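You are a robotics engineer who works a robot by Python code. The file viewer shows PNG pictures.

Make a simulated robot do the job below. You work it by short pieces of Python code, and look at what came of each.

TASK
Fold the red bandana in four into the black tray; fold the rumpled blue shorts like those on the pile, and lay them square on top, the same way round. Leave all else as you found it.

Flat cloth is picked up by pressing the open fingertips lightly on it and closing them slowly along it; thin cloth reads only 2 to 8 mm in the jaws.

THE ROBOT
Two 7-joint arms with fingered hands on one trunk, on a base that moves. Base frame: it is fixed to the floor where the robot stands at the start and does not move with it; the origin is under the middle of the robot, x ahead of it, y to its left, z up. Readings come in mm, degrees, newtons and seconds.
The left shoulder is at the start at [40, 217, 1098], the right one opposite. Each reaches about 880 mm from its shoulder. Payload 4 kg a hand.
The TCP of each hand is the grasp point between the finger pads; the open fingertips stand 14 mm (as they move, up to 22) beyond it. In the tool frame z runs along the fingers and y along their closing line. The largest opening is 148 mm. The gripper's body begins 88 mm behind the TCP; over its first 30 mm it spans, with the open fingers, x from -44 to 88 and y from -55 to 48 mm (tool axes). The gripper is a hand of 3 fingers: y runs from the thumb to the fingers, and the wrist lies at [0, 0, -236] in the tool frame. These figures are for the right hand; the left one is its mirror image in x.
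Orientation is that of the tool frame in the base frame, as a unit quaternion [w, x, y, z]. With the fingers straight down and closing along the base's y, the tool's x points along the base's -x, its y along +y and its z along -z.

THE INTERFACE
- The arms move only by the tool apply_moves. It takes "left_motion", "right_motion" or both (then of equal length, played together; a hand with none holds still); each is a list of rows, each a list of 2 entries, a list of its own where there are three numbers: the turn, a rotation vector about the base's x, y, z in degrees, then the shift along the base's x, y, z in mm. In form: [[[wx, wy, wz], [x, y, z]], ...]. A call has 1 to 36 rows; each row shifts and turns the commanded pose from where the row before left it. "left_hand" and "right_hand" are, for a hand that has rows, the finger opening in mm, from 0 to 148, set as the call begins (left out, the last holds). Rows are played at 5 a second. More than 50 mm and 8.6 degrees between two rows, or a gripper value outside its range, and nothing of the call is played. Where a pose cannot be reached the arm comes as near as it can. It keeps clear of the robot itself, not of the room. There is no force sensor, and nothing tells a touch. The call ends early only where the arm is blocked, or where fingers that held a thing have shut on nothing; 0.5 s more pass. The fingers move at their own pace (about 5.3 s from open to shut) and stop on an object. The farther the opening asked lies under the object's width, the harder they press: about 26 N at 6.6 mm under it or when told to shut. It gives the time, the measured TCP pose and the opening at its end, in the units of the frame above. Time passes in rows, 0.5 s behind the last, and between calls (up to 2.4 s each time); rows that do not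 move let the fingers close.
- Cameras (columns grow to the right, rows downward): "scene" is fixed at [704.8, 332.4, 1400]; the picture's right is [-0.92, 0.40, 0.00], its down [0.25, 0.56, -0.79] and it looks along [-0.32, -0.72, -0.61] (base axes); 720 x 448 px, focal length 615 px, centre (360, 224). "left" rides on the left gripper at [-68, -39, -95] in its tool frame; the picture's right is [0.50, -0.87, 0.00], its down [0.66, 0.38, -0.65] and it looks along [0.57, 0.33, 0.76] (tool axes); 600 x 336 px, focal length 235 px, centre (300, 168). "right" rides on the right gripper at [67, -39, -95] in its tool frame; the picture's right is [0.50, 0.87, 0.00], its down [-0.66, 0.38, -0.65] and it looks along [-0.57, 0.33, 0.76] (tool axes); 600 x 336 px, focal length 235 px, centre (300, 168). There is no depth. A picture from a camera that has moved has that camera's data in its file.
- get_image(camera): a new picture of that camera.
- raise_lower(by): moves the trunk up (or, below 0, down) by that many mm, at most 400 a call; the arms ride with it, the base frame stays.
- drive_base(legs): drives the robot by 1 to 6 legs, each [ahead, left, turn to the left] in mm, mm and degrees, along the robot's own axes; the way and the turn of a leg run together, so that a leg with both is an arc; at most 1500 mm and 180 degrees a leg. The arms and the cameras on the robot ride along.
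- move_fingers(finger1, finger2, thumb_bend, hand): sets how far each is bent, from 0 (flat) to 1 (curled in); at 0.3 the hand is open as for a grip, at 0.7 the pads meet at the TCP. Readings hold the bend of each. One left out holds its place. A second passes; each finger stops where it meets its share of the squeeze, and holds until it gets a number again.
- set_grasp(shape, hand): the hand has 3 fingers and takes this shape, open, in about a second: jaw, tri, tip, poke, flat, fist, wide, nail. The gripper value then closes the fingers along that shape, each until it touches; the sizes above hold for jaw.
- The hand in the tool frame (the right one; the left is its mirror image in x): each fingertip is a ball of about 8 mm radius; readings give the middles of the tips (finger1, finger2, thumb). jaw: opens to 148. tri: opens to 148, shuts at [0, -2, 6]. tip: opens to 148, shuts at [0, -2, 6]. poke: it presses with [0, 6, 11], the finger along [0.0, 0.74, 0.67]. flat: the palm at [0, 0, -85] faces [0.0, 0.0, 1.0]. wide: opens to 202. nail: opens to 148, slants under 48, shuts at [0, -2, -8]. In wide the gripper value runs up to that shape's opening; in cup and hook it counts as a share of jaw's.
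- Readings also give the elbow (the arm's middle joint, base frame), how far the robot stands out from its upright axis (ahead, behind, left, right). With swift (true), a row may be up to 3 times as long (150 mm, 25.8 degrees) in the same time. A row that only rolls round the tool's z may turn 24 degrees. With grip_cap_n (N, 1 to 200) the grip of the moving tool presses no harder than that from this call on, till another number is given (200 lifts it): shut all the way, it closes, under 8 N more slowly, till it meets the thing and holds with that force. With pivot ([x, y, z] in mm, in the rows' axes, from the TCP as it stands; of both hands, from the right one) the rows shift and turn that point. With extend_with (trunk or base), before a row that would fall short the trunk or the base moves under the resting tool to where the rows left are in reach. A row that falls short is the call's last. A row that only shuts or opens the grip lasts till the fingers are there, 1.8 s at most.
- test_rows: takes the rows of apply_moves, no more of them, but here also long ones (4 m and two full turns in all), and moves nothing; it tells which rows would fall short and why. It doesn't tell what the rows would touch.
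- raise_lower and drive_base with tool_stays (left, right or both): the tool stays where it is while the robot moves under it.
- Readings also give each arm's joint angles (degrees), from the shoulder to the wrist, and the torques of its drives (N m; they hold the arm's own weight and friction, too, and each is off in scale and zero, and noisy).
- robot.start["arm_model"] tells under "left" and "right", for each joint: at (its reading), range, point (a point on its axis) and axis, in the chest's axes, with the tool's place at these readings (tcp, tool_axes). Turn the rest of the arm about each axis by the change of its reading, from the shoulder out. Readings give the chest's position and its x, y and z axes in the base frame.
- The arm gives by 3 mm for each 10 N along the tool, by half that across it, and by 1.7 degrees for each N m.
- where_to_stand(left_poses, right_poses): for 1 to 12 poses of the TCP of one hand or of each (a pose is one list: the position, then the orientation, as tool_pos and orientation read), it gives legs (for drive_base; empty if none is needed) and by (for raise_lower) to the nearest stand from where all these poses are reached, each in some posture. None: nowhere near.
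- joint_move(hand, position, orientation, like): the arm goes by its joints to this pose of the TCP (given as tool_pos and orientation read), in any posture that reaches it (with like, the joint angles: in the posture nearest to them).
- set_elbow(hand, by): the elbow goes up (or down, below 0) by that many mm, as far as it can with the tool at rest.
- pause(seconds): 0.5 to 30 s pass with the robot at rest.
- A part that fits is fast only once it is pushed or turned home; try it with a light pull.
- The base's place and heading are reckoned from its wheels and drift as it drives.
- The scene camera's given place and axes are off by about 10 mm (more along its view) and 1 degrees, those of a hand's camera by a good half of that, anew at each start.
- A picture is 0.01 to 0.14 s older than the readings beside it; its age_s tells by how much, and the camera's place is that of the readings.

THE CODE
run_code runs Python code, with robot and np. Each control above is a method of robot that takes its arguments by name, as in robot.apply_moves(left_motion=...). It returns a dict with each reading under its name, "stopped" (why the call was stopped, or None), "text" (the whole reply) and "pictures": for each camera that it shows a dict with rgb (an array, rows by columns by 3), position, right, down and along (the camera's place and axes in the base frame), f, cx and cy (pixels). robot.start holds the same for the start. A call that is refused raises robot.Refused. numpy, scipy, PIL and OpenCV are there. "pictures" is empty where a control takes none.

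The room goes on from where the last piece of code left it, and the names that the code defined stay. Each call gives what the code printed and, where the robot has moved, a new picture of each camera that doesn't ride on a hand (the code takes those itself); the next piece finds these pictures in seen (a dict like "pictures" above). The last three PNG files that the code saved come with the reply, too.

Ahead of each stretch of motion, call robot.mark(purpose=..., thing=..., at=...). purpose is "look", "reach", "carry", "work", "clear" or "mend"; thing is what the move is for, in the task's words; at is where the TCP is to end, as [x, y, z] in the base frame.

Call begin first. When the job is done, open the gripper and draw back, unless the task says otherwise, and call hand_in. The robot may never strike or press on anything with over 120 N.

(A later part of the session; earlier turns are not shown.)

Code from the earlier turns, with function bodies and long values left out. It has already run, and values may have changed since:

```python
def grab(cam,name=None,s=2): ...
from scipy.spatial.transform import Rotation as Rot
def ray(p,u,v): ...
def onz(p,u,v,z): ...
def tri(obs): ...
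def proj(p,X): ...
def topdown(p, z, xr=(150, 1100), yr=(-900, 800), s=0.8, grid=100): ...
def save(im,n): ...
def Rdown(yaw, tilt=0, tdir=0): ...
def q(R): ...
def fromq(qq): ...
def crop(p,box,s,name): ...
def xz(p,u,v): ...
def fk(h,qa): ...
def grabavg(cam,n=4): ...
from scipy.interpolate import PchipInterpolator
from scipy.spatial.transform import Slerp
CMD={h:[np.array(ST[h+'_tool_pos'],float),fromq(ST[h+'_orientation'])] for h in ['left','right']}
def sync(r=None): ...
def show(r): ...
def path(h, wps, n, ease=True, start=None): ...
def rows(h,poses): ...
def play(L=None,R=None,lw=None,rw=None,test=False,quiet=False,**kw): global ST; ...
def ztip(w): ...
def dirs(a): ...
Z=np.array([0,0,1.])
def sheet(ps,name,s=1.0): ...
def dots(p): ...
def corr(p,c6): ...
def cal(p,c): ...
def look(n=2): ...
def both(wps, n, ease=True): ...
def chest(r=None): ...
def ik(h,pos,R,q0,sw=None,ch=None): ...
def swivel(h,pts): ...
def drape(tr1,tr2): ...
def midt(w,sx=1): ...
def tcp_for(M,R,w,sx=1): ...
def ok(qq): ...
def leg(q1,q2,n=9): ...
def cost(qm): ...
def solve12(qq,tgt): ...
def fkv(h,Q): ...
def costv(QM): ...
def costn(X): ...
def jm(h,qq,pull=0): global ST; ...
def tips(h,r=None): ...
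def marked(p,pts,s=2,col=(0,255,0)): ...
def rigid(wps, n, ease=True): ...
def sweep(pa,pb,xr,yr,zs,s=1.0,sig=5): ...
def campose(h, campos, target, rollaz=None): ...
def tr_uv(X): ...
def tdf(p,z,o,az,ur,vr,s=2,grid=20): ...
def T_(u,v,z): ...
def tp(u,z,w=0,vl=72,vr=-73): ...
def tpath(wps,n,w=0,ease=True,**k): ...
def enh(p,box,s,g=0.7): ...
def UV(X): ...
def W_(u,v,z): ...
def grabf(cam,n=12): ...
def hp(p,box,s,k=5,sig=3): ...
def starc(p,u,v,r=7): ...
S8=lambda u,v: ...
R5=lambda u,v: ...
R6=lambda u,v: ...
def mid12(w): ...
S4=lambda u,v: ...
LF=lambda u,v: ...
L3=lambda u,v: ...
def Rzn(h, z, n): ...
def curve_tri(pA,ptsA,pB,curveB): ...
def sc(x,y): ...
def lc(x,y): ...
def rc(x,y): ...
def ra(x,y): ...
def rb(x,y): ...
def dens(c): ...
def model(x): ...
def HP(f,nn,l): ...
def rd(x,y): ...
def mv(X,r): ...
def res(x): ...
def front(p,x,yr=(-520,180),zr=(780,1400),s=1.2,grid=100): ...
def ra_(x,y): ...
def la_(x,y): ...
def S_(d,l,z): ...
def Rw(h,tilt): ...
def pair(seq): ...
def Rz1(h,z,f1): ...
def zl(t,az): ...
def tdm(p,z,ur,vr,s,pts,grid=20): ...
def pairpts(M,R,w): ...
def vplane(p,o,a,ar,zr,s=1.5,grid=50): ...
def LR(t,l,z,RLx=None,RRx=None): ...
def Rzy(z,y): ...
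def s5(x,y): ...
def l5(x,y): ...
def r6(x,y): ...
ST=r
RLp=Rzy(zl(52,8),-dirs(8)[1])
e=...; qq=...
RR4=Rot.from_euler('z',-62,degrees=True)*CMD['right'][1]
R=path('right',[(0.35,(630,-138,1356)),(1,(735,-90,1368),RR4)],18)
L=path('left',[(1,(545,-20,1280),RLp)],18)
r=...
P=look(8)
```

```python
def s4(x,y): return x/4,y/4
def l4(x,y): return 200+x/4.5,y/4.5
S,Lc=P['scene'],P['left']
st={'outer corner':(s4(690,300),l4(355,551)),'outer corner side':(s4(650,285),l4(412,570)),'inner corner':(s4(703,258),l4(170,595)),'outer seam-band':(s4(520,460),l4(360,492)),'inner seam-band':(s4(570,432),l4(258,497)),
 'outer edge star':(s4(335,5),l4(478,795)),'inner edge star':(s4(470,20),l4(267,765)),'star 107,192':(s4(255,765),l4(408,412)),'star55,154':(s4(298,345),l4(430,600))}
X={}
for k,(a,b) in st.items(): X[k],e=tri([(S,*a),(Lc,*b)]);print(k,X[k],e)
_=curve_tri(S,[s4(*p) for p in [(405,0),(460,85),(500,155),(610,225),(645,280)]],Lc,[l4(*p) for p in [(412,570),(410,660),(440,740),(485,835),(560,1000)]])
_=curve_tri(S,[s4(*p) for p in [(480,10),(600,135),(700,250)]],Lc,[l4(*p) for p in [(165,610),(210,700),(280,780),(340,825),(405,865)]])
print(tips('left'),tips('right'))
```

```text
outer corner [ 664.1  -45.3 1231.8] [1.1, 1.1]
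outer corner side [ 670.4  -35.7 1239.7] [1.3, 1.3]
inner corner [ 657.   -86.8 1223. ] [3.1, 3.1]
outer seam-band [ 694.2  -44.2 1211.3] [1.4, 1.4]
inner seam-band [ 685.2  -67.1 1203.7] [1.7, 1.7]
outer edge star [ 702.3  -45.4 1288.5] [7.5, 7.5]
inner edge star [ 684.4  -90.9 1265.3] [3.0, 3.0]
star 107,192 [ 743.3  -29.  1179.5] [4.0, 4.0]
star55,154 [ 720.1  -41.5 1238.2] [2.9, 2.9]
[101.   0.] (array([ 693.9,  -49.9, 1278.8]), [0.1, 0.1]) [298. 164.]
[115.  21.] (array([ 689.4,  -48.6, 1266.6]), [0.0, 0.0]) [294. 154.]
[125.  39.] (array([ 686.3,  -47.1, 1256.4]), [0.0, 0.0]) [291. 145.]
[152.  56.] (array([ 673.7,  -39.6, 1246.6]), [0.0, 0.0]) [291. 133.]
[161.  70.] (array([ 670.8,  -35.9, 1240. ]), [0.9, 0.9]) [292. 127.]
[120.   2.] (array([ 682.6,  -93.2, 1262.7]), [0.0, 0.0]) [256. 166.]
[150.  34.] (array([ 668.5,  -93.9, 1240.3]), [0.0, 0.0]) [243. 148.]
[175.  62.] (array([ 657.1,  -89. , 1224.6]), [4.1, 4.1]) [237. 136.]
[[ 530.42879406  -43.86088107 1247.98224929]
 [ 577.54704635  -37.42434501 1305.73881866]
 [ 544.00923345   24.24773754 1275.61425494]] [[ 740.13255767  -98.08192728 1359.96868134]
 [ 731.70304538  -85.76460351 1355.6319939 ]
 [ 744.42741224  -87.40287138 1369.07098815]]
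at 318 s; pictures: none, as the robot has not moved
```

```python
foldL=[(157,0),(180,42),(200,68),(215,90),(228,123),(234,135),(260,172),(282,208),(300,235)]
_=curve_tri(S,[(139,123),(160,150),(178,178),(200,210),(225,248)],Lc,foldL)
Rc=P['right']
foldR=[(405,205),(430,195),(450,200),(470,215),(485,226)]
for u,v in [(200,68),(228,123),(260,172),(282,208)]:
    o,d=ray(Lc,u,v);print((u,v),[(o+t*d).round().tolist() for t in (200,240,280,320)])
RLg=Rzy(zl(39,3),-dirs(3)[1]);zg=RLg.apply(Z)
G=np.array([693,-83,1238.]);Tg=G-6*zg
for w in (108,60,0):
    r_=8+w/2;pts=[Tg+RLg.apply([a*0.866*r_,b*r_,6]) for a,b in ((-1,.5),(1,.5),(0,-1))];print(w,np.round(pts).tolist())
pts=[Tg+RLg.apply([a*0.866*62,b*62,6]) for a,b in ((-1,.5),(1,.5),(0,-1))]
save(marked(Lc,pts+[G],2.5),'a1');save(marked(Rc,pts+[G],2.5),'a2')
```

```text
[139 123] (array([ 688.3, -106.9, 1171.2]), [0.0, 0.0]) [218.  98.]
[160 150] (array([ 677.9, -107.1, 1145.5]), [0.1, 0.1]) [205.  75.]
[178 178] (array([ 668.7, -113. , 1113.6]), [0.0, 0.0]) [185.  48.]
[200 210] (array([ 656.4, -114. , 1077. ]), [0.1, 0.1]) [163.  12.]
[225 248] (array([ 648.7, -105.4, 1054.3]), [15.0, 15.0]) [157.   0.]
(200, 68) [[589.0, -69.0, 1190.0], [621.0, -84.0, 1171.0], [652.0, -98.0, 1151.0], [684.0, -112.0, 1132.0]]
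(228, 123) [[606.0, -72.0, 1230.0], [641.0, -87.0, 1218.0], [676.0, -102.0, 1207.0], [712.0, -117.0, 1195.0]]
(260, 172) [[617.0, -67.0, 1275.0], [654.0, -81.0, 1273.0], [692.0, -95.0, 1270.0], [729.0, -108.0, 1268.0]]
(282, 208) [[618.0, -61.0, 1310.0], [655.0, -74.0, 1314.0], [693.0, -87.0, 1319.0], [731.0, -99.0, 1323.0]]
108 [[653.0, -116.0, 1204.0], [736.0, -112.0, 1272.0], [690.0, -21.0, 1238.0]]
60 [[668.0, -103.0, 1217.0], [720.0, -101.0, 1259.0], [691.0, -45.0, 1238.0]]
0 [[688.0, -87.0, 1234.0], [699.0, -87.0, 1242.0], [693.0, -75.0, 1238.0]]
at 318 s; pictures: a1.png, a2.png
```

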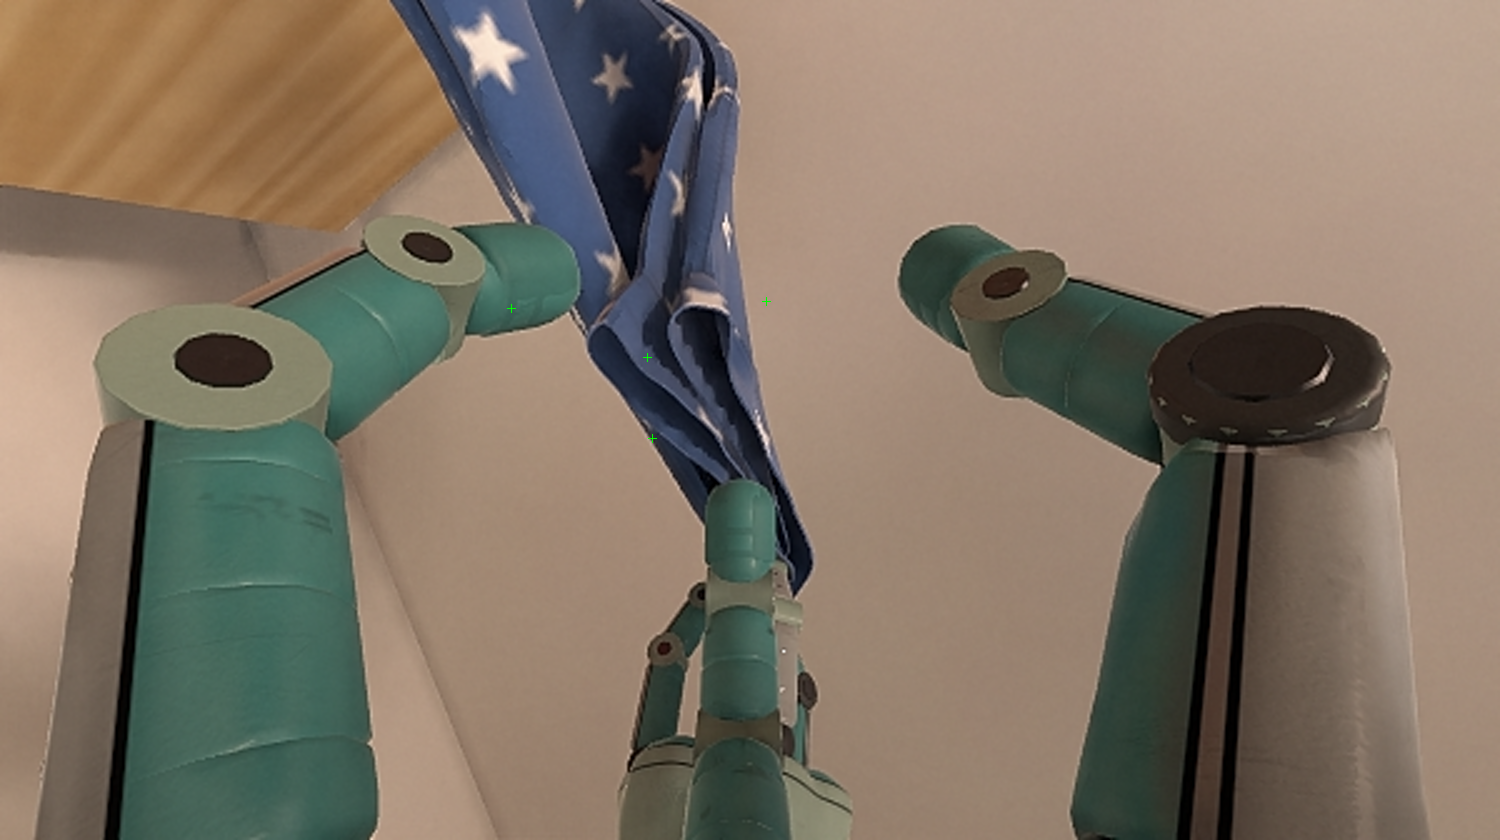

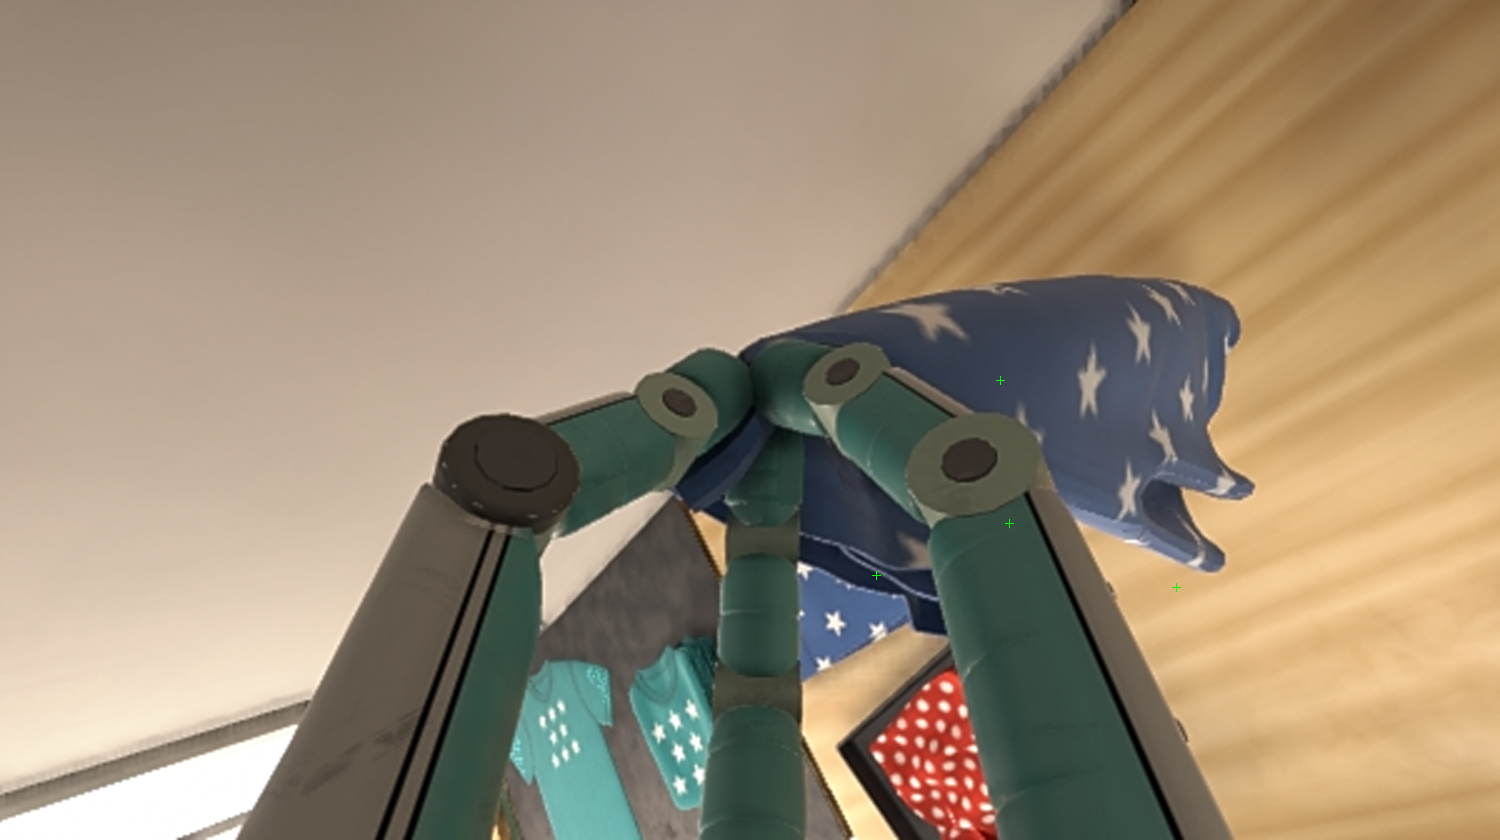

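```python
zg=zl(39,4);f1=np.cross(zg,dirs(4)[1]);f1*=-np.sign(f1[2]);print(f1)
RLg=Rz1('left',zg,f1);wg=80
Mg=np.array([692,-55,1243.]);lv=dirs(4)[1]
L=path('left',[(0.55,tcp_for(Mg-52*zg-11*lv,RLg,wg,1),RLg),(0.8,tcp_for(Mg-17*zg-11*lv,RLg,wg,1)),(1,tcp_for(Mg,RLg,wg,1))],18)
r=play(L+[(tcp_for(Mg,RLg,30,1),RLg)],None,test=True)
qq=np.array(ST['left_joint angles'])
for p_,R_ in L: qq,e=ik('left',p_,R_,qq)
print(qq.round(),e)
# clearance between the hands' axes
def axis(p,R,a=40,b=260): return p-np.linspace(a,b,23)[:,None]*R.apply(Z)
for i in (5,9,13,17):
    A_=axis(*L[i]);B_=axis(*CMD['right']);print(i,np.linalg.norm(A_[:,None]-B_[None],axis=2).min().round())
```

```text
[-0.77525287 -0.05421096 -0.62932039]
left_motion 19 max step 13.0 4.5
every row is in reach
left fingertips at the last pose, as now bent (base frame): [[650.0, -59.0, 1210.0], [703.0, -92.0, 1250.0], [698.0, -17.0, 1249.0]]
[ 113.   19.  -89.   92. -141.  108.  102.] 7.891840511970597e-07
5 138.0
9 90.0
13 96.0
17 104.0
at 318 s; pictures: scene
```

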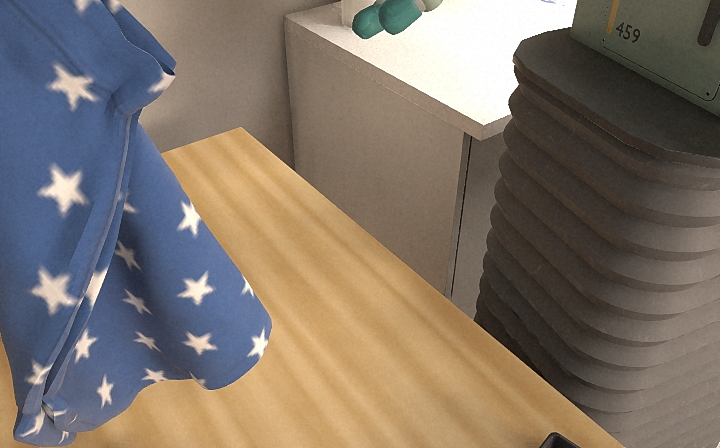

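```python
pR,RRx=CMD['right']
RR5=Rot.from_rotvec(dirs(14)[0]*np.radians(8))*Rot.from_rotvec(dirs(14)[1]*np.radians(13))*RRx
print(RR5.apply(Z).round(2))
L=path('left',[(1,tcp_for(Mg-62*zg-11*lv,RLg,wg,1),RLg)],11)
R=path('right',[(0.7,pR,RR5),(1,pR)],11)
for i in (3,6,10):
    A_=axis(*L[i]);B_=axis(*R[i]);print(i,np.linalg.norm(A_[:,None]-B_[None],axis=2).min().round())
r=play(L,R,test=True)
if 'every row is in reach' in r['text']:
    robot.mark(purpose='mend',thing='waist corners of the blue shorts',at=[float(x) for x in L[-1][0]])
    r=play(L,R,lw=wg)
    P=look(8);Pg=P
    save(enh(P['left'],(150,0,450,300),3.5,0.6),'a1')
    save(enh(P['scene'],(0,0,260,260),4,0.6),'a2')
```

```text
[ 0.62  0.26 -0.74]
3 188.0
6 166.0
10 138.0
left_motion 11 max step 11.6 4.1
right_motion 11 max step 0.0 2.5
every row is in reach
left fingertips at the last pose, as now bent (base frame): [[602.0, -73.0, 1250.0], [656.0, -107.0, 1290.0], [650.0, -32.0, 1290.0]]
right fingertips at the last pose, as now bent (base frame): [[738.0, -97.0, 1359.0], [729.0, -84.0, 1358.0], [744.0, -88.0, 1368.0]]
t 321.1 stopped None base [50.5, -114.5, -0.0] chest [61.0, -117.2, 1228.2]
left [632.4, -70.1, 1281.0] err [0.9 0.2 0.3] rot [-0.1  0.   0.1] w 79.4 [0.49, 0.49, 0.48] tips [[-40.2, 23.3, 5.7], [41.4, 23.8, 6.5], [-1.2, -47.5, 5.8]]
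   q [120.0, 17.8, -87.1, 94.4, -136.9, 114.0, 102.0] tau [17.46, -0.45, 5.34, -3.08, -0.62, -0.22, -0.07] elb [403.0, 182.0, 1409.0]
right [735.3, -90.6, 1368.1] err [ 0.3 -0.6  0.1] rot [-0.2  0.   0.1] w 0.0 [0.69, 0.69, 0.7] tips [[7.9, 5.2, 6.9], [-6.6, 10.5, 5.1], [-0.4, -6.9, 7.1]]
   q [127.8, 3.6, -102.2, 50.2, -96.0, 81.0, 9.7] tau [16.8, 2.09, 3.41, -3.29, -0.62, -0.8, 0.07] elb [388.0, -328.0, 1449.0]
at 321 s; pictures: scene, a1.png, a2.png
```

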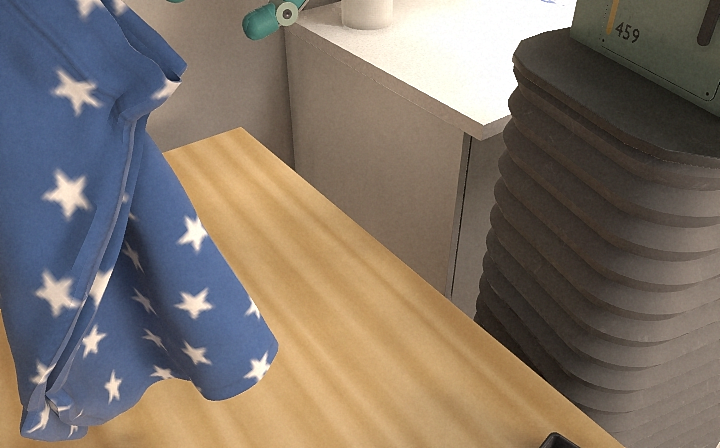

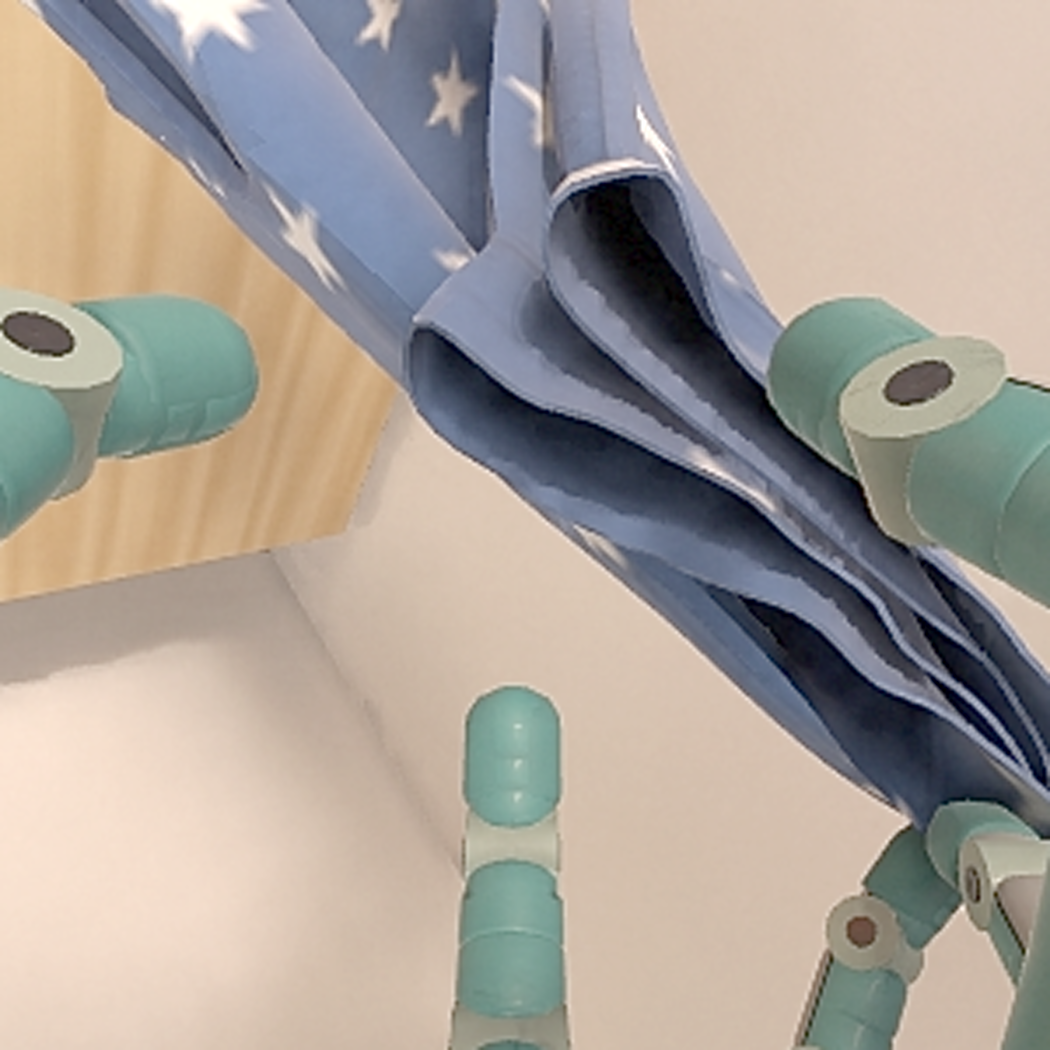

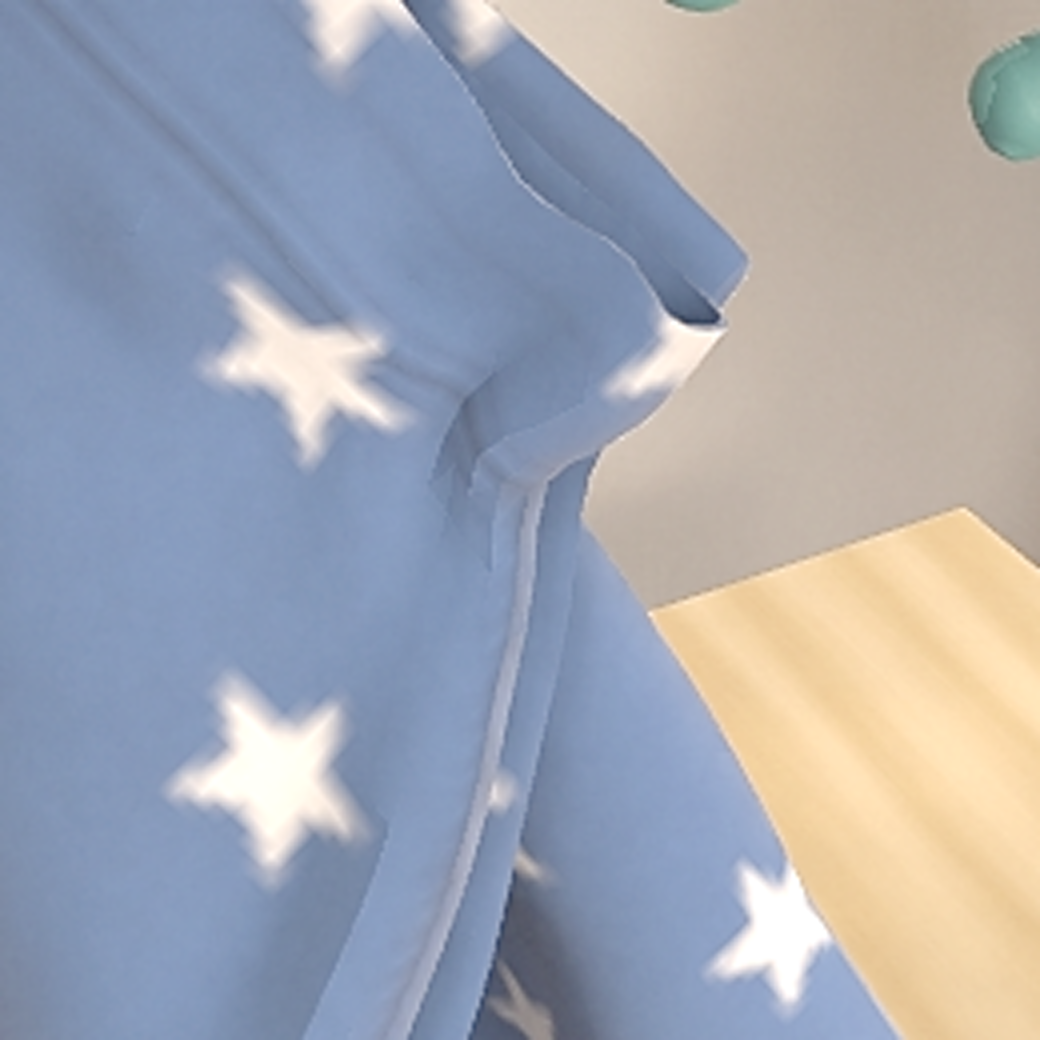

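```python
def l35(x,y): return 150+x/3.5,y/3.5
S,Lc=P['scene'],P['left']
st={'outer corner':(s4(715,324),l35(575,188)),'outer corner side':(s4(668,318),l35(662,172)),'inner corner':(s4(747,262),l35(415,325)),'inner seam-band':(s4(600,448),l35(495,238)),
 'outer kink':(s4(522,178),l35(715,335)),'inner edge star':(s4(500,15),l35(590,532))}
for k,(a,b) in st.items():
    x,e=tri([(S,*a),(Lc,*b)]);d=x-Mg;print(k,x,e,'fwd,out,left',np.round([d@zg,d@f1,d@lv]))
o=curve_tri(S,[s4(*p) for p in [(405,0),(470,95),(522,178),(625,255),(660,305)]],Lc,[l35(*p) for p in [(662,172),(690,230),(710,320),(765,390),(870,500)]])
print([np.round([(x[0][0]-Mg)@zg,(x[0][0]-Mg)@f1,(x[0][0]-Mg)@lv]).tolist() for x in o])
o=curve_tri(S,[s4(*p) for p in [(500,10),(625,125),(700,215),(747,262)]],Lc,[l35(*p) for p in [(412,340),(415,405),(450,445),(495,472),(580,525),(660,568),(780,608)]])
print([np.round([(x[0][0]-Mg)@zg,(x[0][0]-Mg)@f1,(x[0][0]-Mg)@lv]).tolist() for x in o])
o=curve_tri(S,[(147,132),(165,158),(185,188)],Lc,[l35(*p) for p in [(470,260),(400,160),(300,20)]])
o=curve_tri(S,[(147,132),(165,158),(185,188)],Lc,[l35(*p) for p in [(400,385),(250,235),(110,105),(20,0)]])
```

```text
outer corner [ 661.8  -35.8 1230.3] [0.2, 0.2] fwd,out,left [-8. 30. 21.]
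outer corner side [ 669.5  -25.3 1237.4] [0.1, 0.1] fwd,out,left [-8. 19. 31.]
inner corner [ 651.4  -71.3 1224.4] [0.2, 0.2] fwd,out,left [-12.  44. -13.]
inner seam-band [ 681.3  -58.6 1202.4] [0.1, 0.1] fwd,out,left [25. 34. -3.]
outer kink [ 684.8  -40.3 1256.3] [1.1, 1.1] fwd,out,left [-14.  -4.  15.]
inner edge star [ 680.6  -83.7 1265.6] [1.0, 1.0] fwd,out,left [-26.  -4. -28.]
[101.   0.] (array([ 694. ,  -43. , 1280.9]), [0.0, 0.0]) [381. 124.]
[118.  24.] (array([ 688.6,  -41.5, 1267.5]), [0.0, 0.0]) [366. 108.]
[130.  44.] (array([ 684.4,  -39.4, 1255.5]), [0.0, 0.0]) [353.  92.]
[156.  64.] (array([ 673.3,  -29.1, 1246.1]), [0.0, 0.0]) [347.  65.]
[165.  76.] (array([ 670.1,  -26. , 1239.1]), [0.0, 0.0]) [341.  52.]
[[-28.0, -26.0, 12.0], [-21.0, -14.0, 14.0], [-14.0, -3.0, 16.0], [-13.0, 11.0, 27.0], [-9.0, 18.0, 30.0]]
[125.   2.] (array([ 680.1,  -84. , 1265.3]), [0.0, 0.0]) [317. 151.]
[156.  31.] (array([ 664.9,  -86.4, 1244. ]), [0.0, 0.0]) [286. 131.]
[175.  54.] (array([ 656.2,  -82.7, 1228.7]), [0.0, 0.0]) [268. 111.]
[187.  66.] (array([ 651.7,  -73.8, 1224.3]), [1.2, 1.2]) [268.  97.]
[[-26.0, -3.0, -28.0], [-19.0, 22.0, -29.0], [-13.0, 38.0, -25.0], [-12.0, 44.0, -16.0]]
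[147 132] (array([ 685.6,  -66.9, 1184. ]), [0.0, 0.0]) [278.  65.]
[165 158] (array([ 678.1,  -62. , 1164.4]), [0.0, 0.0]) [262.  43.]
[185 188] (array([ 669.4,  -56.4, 1140.2]), [0.0, 0.0]) [243.  16.]
[147 132] (array([ 684.2, -107.7, 1162.4]), [0.1, 0.1]) [243.  89.]
[165 158] (array([ 675.6, -107. , 1137.8]), [0.0, 0.0]) [224.  70.]
[185 188] (array([ 665.3, -107.6, 1106.3]), [0.0, 0.0]) [201.  48.]
at 321 s; pictures: none, as the robot has not moved
```

```python
def HG(f,o,l): return Mg+f*zg+o*f1+l*lv
L=path('left',[(0.5,tcp_for(HG(-32,-4,0),RLg,wg,1)),(1,tcp_for(HG(-3,-5,2),RLg,wg,1))],7)
r=play(L,None,quiet=True)
n_=9
L=[(tcp_for(HG(-3+10*min(1,(i+1)/6),-5,2+6*min(1,(i+1)/4)),RLg,max(38,80-5.6*(i+2)),1),RLg) for i in range(n_)]
r=play(L,None,lw=38)
P=look(6)
save(enh(P['left'],(150,0,450,300),3.5,0.6),'a1')
save(enh(P['scene'],(0,0,260,260),4,0.6),'a2')
```

```text
t 325.5 stopped None base [50.5, -114.5, -0.0] chest [61.1, -117.2, 1228.2]
left [686.0, -47.7, 1237.2] err [ 0.5 -0.3  0.3] rot [0.  0.  0.1] w 39.3 [0.59, 0.59, 0.59] tips [[-24.2, 14.9, 6.9], [23.6, 14.5, 6.6], [0.1, -27.4, 6.4]]
   q [113.4, 19.4, -89.0, 89.5, -139.9, 107.0, 99.7] tau [18.57, -0.68, 5.77, -2.53, -0.55, -0.32, -0.02] elb [420.0, 192.0, 1370.0]
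right [735.4, -90.6, 1368.1] err [ 0.4 -0.6  0.1] rot [-0.2  0.   0.1] w 0.0 [0.69, 0.69, 0.7] tips [[7.9, 5.2, 6.9], [-6.6, 10.5, 5.1], [-0.4, -6.9, 7.1]]
   q [127.8, 3.7, -102.2, 50.3, -96.0, 81.0, 9.7] tau [16.5, 2.03, 3.33, -3.58, -0.62, -0.79, 0.04] elb [388.0, -328.0, 1449.0]
at 329 s; pictures: scene, a1.png, a2.png
```

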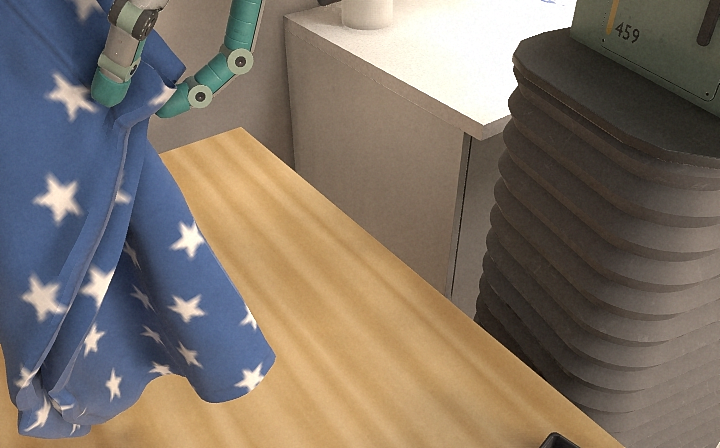

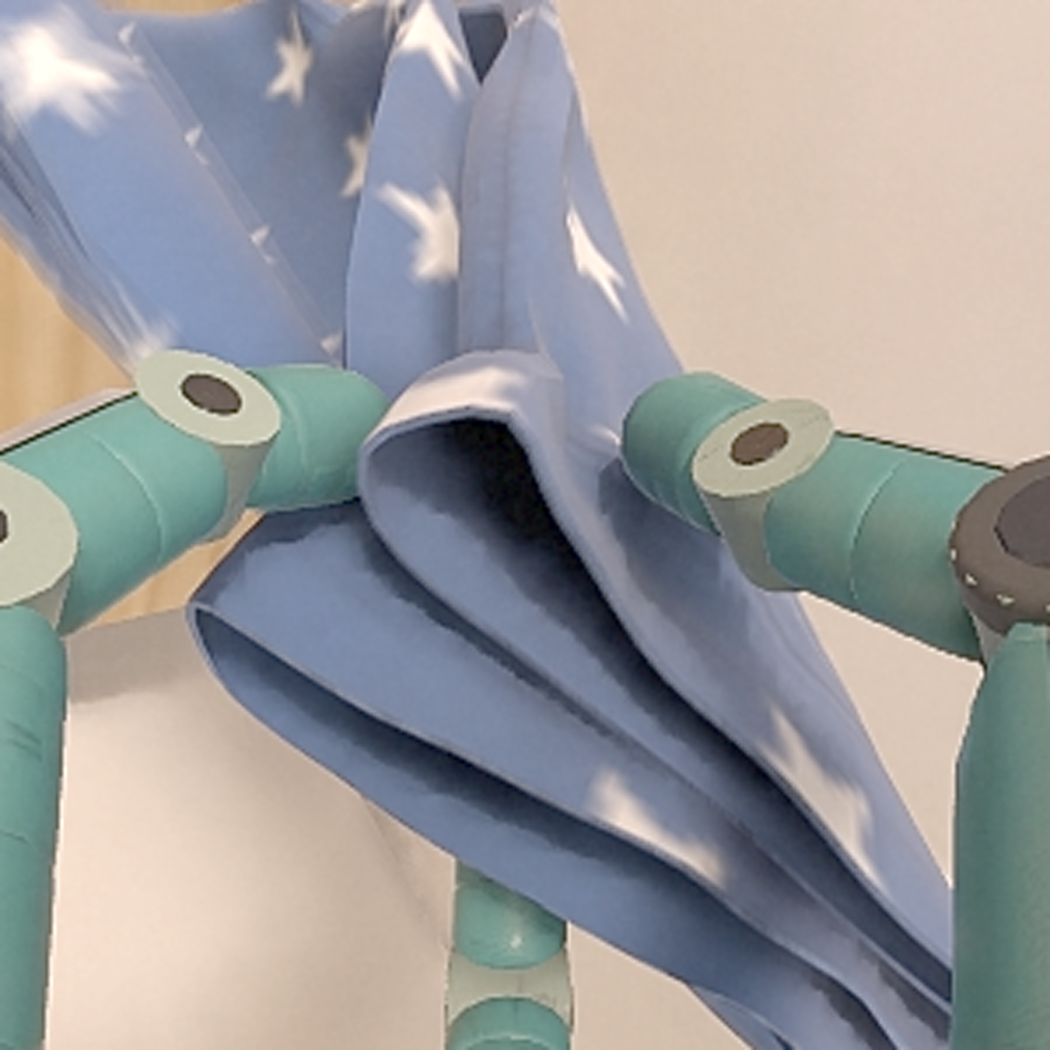

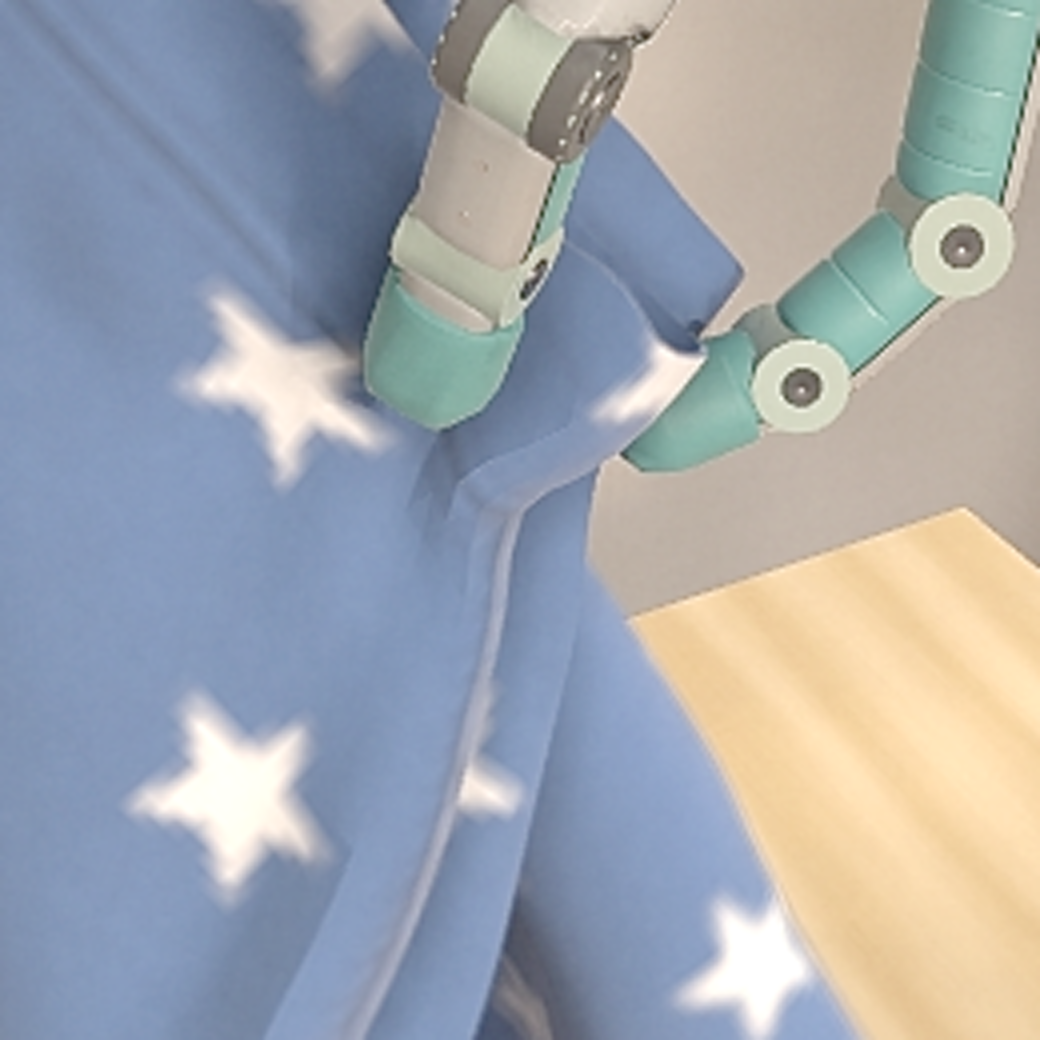

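```python
r=robot.move_fingers(finger2=0.76,thumb_bend=0.76,hand='left');ST=r;show(r)
P=look(6)
save(enh(P['left'],(150,0,450,300),3.5,0.6),'a1')
save(enh(P['scene'],(0,0,260,260),4,0.6),'a2')
```

```text
t 329.6 stopped None base [50.5, -114.5, -0.0] chest [61.2, -117.2, 1228.2]
left [686.0, -47.8, 1237.5] err [ 0.5 -0.4  0.6] rot [0.  0.  0.1] w 16.1 [0.59, 0.67, 0.69] tips [[-24.2, 14.9, 6.9], [11.7, 9.0, 4.8], [0.2, -5.5, 3.9]]
   q [113.4, 19.4, -89.0, 89.5, -139.9, 107.0, 99.7] tau [18.31, -0.35, 5.73, -2.4, -0.45, -0.24, 0.0] elb [420.0, 192.0, 1370.0]
right [735.4, -90.6, 1367.9] err [ 0.4 -0.6 -0.1] rot [-0.2  0.   0.1] w 0.0 [0.69, 0.69, 0.7] tips [[7.9, 5.2, 6.9], [-6.6, 10.5, 5.1], [-0.4, -6.9, 7.1]]
   q [127.8, 3.7, -102.2, 50.3, -96.0, 81.0, 9.7] tau [16.73, 2.01, 3.42, -3.66, -0.72, -0.88, 0.07] elb [388.0, -328.0, 1449.0]
at 331 s; pictures: scene, a1.png, a2.png
```

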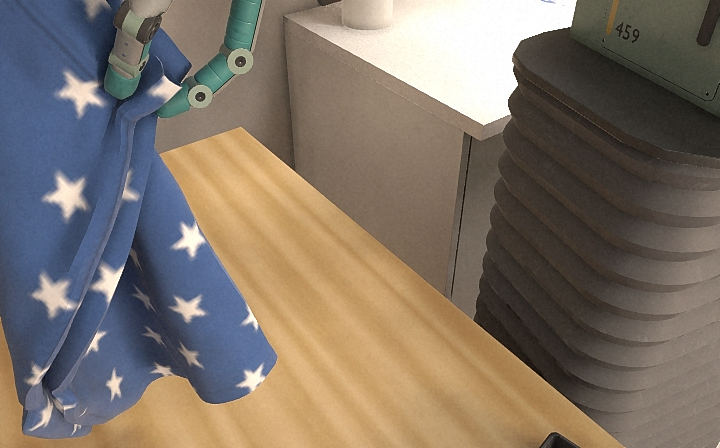

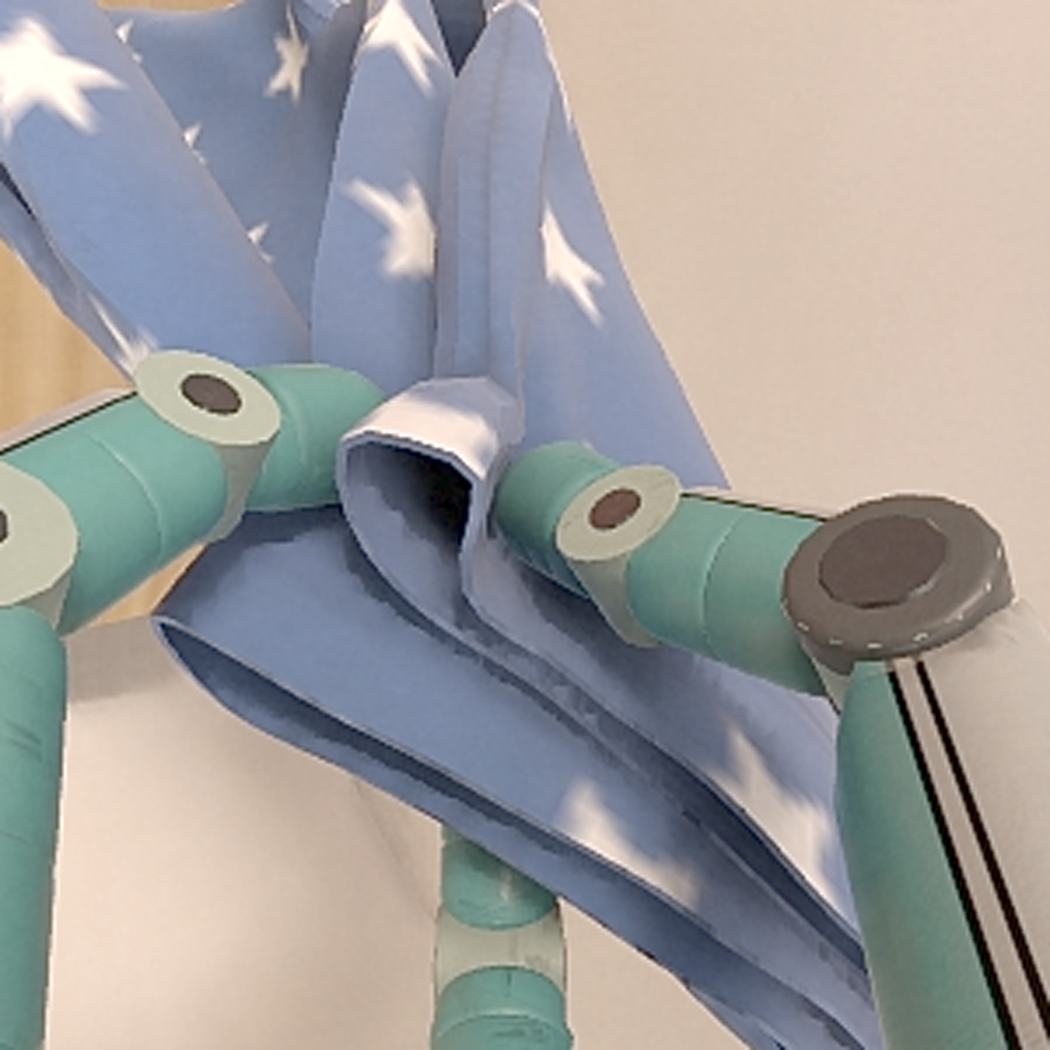

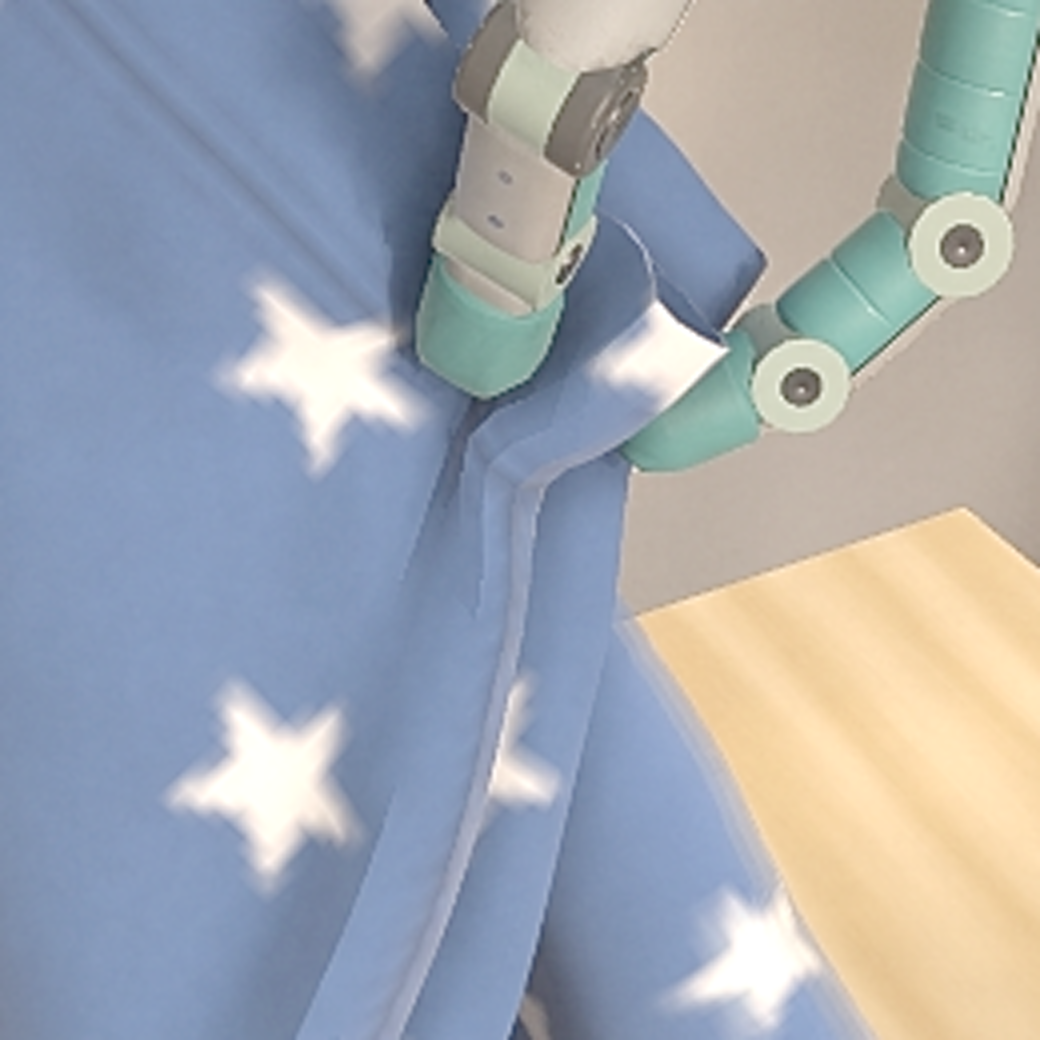

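```python
S,Lc=P['scene'],P['left'];tp=tips('left');Mp=(tp[1]+tp[2])/2;print(tp,Mp)
st={'outer corner':(s4(725,350),l35(345,445)),'outer corner b':(s4(660,305),l35(475,472)),'inner corner':(s4(767,262),l35(157,622))}
for k,(a,b) in st.items():
    x,e=tri([(S,*a),(Lc,*b)]);d=x-Mp;print(k,x,e,'fwd,out,left',np.round([d@zg,d@f1,d@lv]),np.linalg.norm(d).round())
o=curve_tri(S,[s4(*p) for p in [(600,212),(640,240),(655,290)]],Lc,[l35(*p) for p in [(475,472),(468,580),(500,625),(600,690),(700,770)]])
print([np.round([(x[0][0]-Mp)@zg,(x[0][0]-Mp)@f1,(x[0][0]-Mp)@lv]).tolist() for x in o])
o=curve_tri(S,[s4(*p) for p in [(650,112),(700,180),(745,235)]],Lc,[l35(*p) for p in [(157,622),(200,690),(280,740),(450,830),(640,940)]])
print([np.round([(x[0][0]-Mp)@zg,(x[0][0]-Mp)@f1,(x[0][0]-Mp)@lv]).tolist() for x in o])
print(np.linalg.norm(Mp-tips('right')[1:].mean(0)))
```

```text
[[ 668.36121354  -49.8805375  1214.26630516]
 [ 694.36370093  -60.8745013  1237.31046732]
 [ 690.37668142  -42.80774304 1236.30751094]] [ 692.37019117  -51.84112217 1236.80898913]
outer corner [ 660.8  -43.  1223.4] [0.7, 0.7] fwd,out,left [-9. 32. 11.] 35.0
outer corner b [ 669.5  -35.5 1235.6] [0.6, 0.6] fwd,out,left [-13.  18.  18.] 28.0
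inner corner [ 648.   -75.6 1223. ] [1.1, 1.1] fwd,out,left [-18.  44. -21.] 52.0
[150.  53.] (array([ 674.1,  -49. , 1245. ]), [0.0, 0.0]) [287. 170.]
[160.  60.] (array([ 669.7,  -42.9, 1242.3]), [0.0, 0.0]) [284. 157.]
[164.  72.] (array([ 669.5,  -36.5, 1237. ]), [0.0, 0.0]) [286. 138.]
[[-18.0, 9.0, 4.0], [-18.0, 14.0, 11.0], [-14.0, 17.0, 17.0]]
[162.  28.] (array([ 661.5,  -76.9, 1249. ]), [0.0, 0.0]) [241. 217.]
[175.  45.] (array([ 655.2,  -81.4, 1235.1]), [0.0, 0.0]) [214. 201.]
[186.  59.] (array([ 650.,  -78., 1226.]), [0.0, 0.0]) [198. 183.]
[[-30.0, 18.0, -23.0], [-23.0, 31.0, -27.0], [-19.0, 41.0, -23.0]]
137.58913573452662
at 331 s; pictures: none, as the robot has not moved
```

```python
AP=14.0;pb,_=dirs(AP);pa=-dirs(AP)[1]
offL=CMD['left'][1].inv().apply(Mp-CMD['left'][0]);tr=tips('right');MpR=(tr[1]+tr[2])/2;offR=CMD['right'][1].inv().apply(MpR-CMD['right'][0])
print(offL.round(1),offR.round(1))
def Rleft(o,alpha=33,lean=0):
    # o: band direction (fold -> corners); legs hang under it; thumb on the face to the right of o
    o=np.array(o,float)/np.linalg.norm(o);g=-Z-o*(-Z@o);g/=np.linalg.norm(g)
    z=np.cos(np.radians(alpha))*g+np.sin(np.radians(alpha))*o;f=np.cos(np.radians(alpha))*o-np.sin(np.radians(alpha))*g
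    return Rot.from_rotvec(o*np.radians(lean))*Rz1('left',z,f)
def Rright(o,alpha=22,lean=0):
    o=np.array(o,float)/np.linalg.norm(o);g=-Z-o*(-Z@o);g/=np.linalg.norm(g)
    z=np.cos(np.radians(alpha))*o+np.sin(np.radians(alpha))*g;f=np.cos(np.radians(alpha))*g-np.sin(np.radians(alpha))*o
    return Rot.from_rotvec(o*np.radians(lean))*Rz1('right',z,f)
def sph(az,el): return dirs(az)[0]*np.cos(np.radians(el))+Z*np.sin(np.radians(el))
rel=Mp-MpR;az0=np.degrees(np.arctan2(rel[1],rel[0]));el0=np.degrees(np.arcsin(rel[2]/np.linalg.norm(rel)));print(az0,el0,np.linalg.norm(rel))
n_=36;ss=np.arange(1,n_+1)/n_;ss=0.5*ss+0.5*ss*ss*(3-2*ss)
fa=PchipInterpolator([0,0.35,0.68,1],[[az0,el0],[92,-42],[52,-16],[AP,0]],axis=0)
fR=PchipInterpolator([0,0.35,0.68,1],[MpR,[665,-75,1368],[630,-35,1355],[622,15,1335]],axis=0)
sl=Slerp([0,0.35,0.68,1],Rot.concatenate([CMD['left'][1],Rleft(sph(92,-42),45),Rleft(sph(52,-16),38),Rleft(pb,35)]))
sr=Slerp([0,0.4,1],Rot.concatenate([CMD['right'][1],Rright(sph(50,-25),25,-15),Rright(pb,25)]))
L=[];R=[]
for x in ss:
    m=fR(x);Rr=sr(x);Rl=sl(x);R.append((m-Rr.apply(offR),Rr));L.append((m+137*sph(*fa(x))-Rl.apply(offL),Rl))
r=play(L,R,test=True)
ql=np.array(ST['left_joint angles']);qr=np.array(ST['right_joint angles'])
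for i in range(n_):
    ql,e=ik('left',*L[i],ql);qr,e2=ik('right',*R[i],qr)
    if i%5==0 or i==n_-1: print(i,np.linalg.norm(axis(*L[i])[:,None]-axis(*R[i])[None],axis=2).min().round(),ql.round(),qr.round(),round(e,1),round(e2,1))
```

```text
[6.8 1.7 4.2] [-2.8  1.7  6.3]
142.44703024360456 -65.94728925958869 137.58913573452662
left_motion 36 max step 8.7 9.3
right_motion 36 max step 6.6 2.8
left hand would fall short: row 16, 17, 18, 19, 20, 21, 22, 23, 24, 25, 26 (row 16: the arm is stretched; short by 10.0 mm and 4.0 degrees; another posture of the arm reaches the last pose; with extend_with the robot looks for a place from which the rows are in reach)
left fingertips at the last pose, as now bent (base frame): [[784.0, 50.0, 1353.0], [754.0, 56.0, 1335.0], [760.0, 39.0, 1337.0]]
right fingertips at the last pose, as now bent (base frame): [[618.0, 11.0, 1324.0], [618.0, 23.0, 1335.0], [624.0, 6.0, 1337.0]]
0 128.0 [ 113.   20.  -89.   88. -137.  106.   94.] [ 127.    4. -102.   50.  -96.   81.   10.] 0.0 0.0
5 125.0 [ 116.   24.  -89.   81. -121.  106.   56.] [ 128.    7. -100.   57.  -95.   81.   17.] 0.0 0.0
10 123.0 [ 122.   16. -101.   55. -108.  121.   -9.] [129.  11. -98.  64. -93.  81.  27.] 0.0 0.0
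15 128.0 [ 121.   -4. -128.   11. -112.  146.  -86.] [129.  14. -95.  72. -93.  78.  41.] 1.7 0.0
20 135.0 [ 123.   -6. -148.   11.  -91.  132. -100.] [ 131.   15.  -96.   87. -106.   70.   74.] 5.1 0.0
25 140.0 [ 124.   -7. -151.   11.  -83.  119. -111.] [ 132.   12.  -98.   95. -121.   71.  101.] 2.0 0.0
30 142.0 [ 115.  -11. -151.  -12.  -83.  121. -135.] [ 132.    7. -100.   97. -132.   77.  120.] 0.0 0.0
35 142.0 [ 111.  -13. -150.  -23.  -81.  119. -149.] [ 133.    2. -101.   97. -139.   82.  130.] 0.0 0.0
at 331 s; pictures: scene
```

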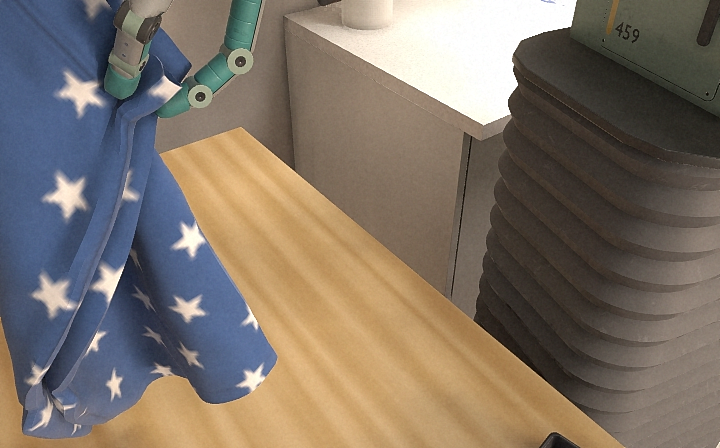

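```python
def sw(h,p,R,ch):
    sh=np.array(ch)+np.array([34.6,217.9 if h=='left' else -217.9,0.7]);return np.linalg.norm(p-236*R.apply(Z)-sh)
ch0=np.array(ST['chest position'])
print([(i+1,round(sw('left',*L[i],ch0))) for i in range(12,36,2)])
Pw0=np.array([565,415,0.])
def PP(s,x,z): return Pw0+s*pa+x*pb+Z*z
print(PP(262,0,0),PP(262,270,0),PP(0,188,0))
def poseL(s,z,alpha,lean,x=160): R=Rleft(pb,alpha,lean);return PP(s,x,z)-R.apply(offL),R
def poseR(s,z,alpha,lean,x=22): R=Rright(pb,alpha,lean);return PP(s,x,z)-R.apply(offR),R
print(Rleft(pb,35,20).apply(Z),pa)
for v in (70,110,150):
    b=W_(20,v,0)
    for name,zs,pl,pr in [('touch',1228,poseL(65,1280,40,0),poseR(65,1280,25,0)),('over',1228,poseL(285,1075,44,-10),poseR(285,1075,25,0)),('over',1130,poseL(285,1075,44,-10),poseR(285,1075,25,0)),('final',1228,poseL(28,865,42,-25),poseR(22,865,35,0)),('final',1130,poseL(28,865,42,-25),poseR(22,865,35,0))]:
        ch=np.array([b[0]+10,b[1]-3,zs]);print(v,name,zs,round(sw('left',*pl,ch)),round(sw('right',*pr,ch)))
```

```text
[(13, 634), (15, 647), (17, 650), (19, 653), (21, 654), (23, 655), (25, 652), (27, 646), (29, 640), (31, 634), (33, 627), (35, 621)]
[628.38353665 160.78251972   0.        ] [890.36338274 226.10143153   0.        ] [747.41559654 460.48131637   0.        ]
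[ 0.48876035  0.41060506 -0.76975113] [ 0.2419219  -0.97029573 -0.        ]
70 touch 1228 596 584
70 over 1228 589 462
70 over 1130 601 461
70 final 1228 571 648
70 final 1130 545 621
110 touch 1228 601 560
110 over 1228 607 451
110 over 1130 618 450
110 final 1228 569 623
110 final 1130 543 595
150 touch 1228 608 537
150 over 1228 627 443
150 over 1130 638 442
150 final 1228 569 601
150 final 1130 543 571
at 331 s; pictures: none, as the robot has not moved
```

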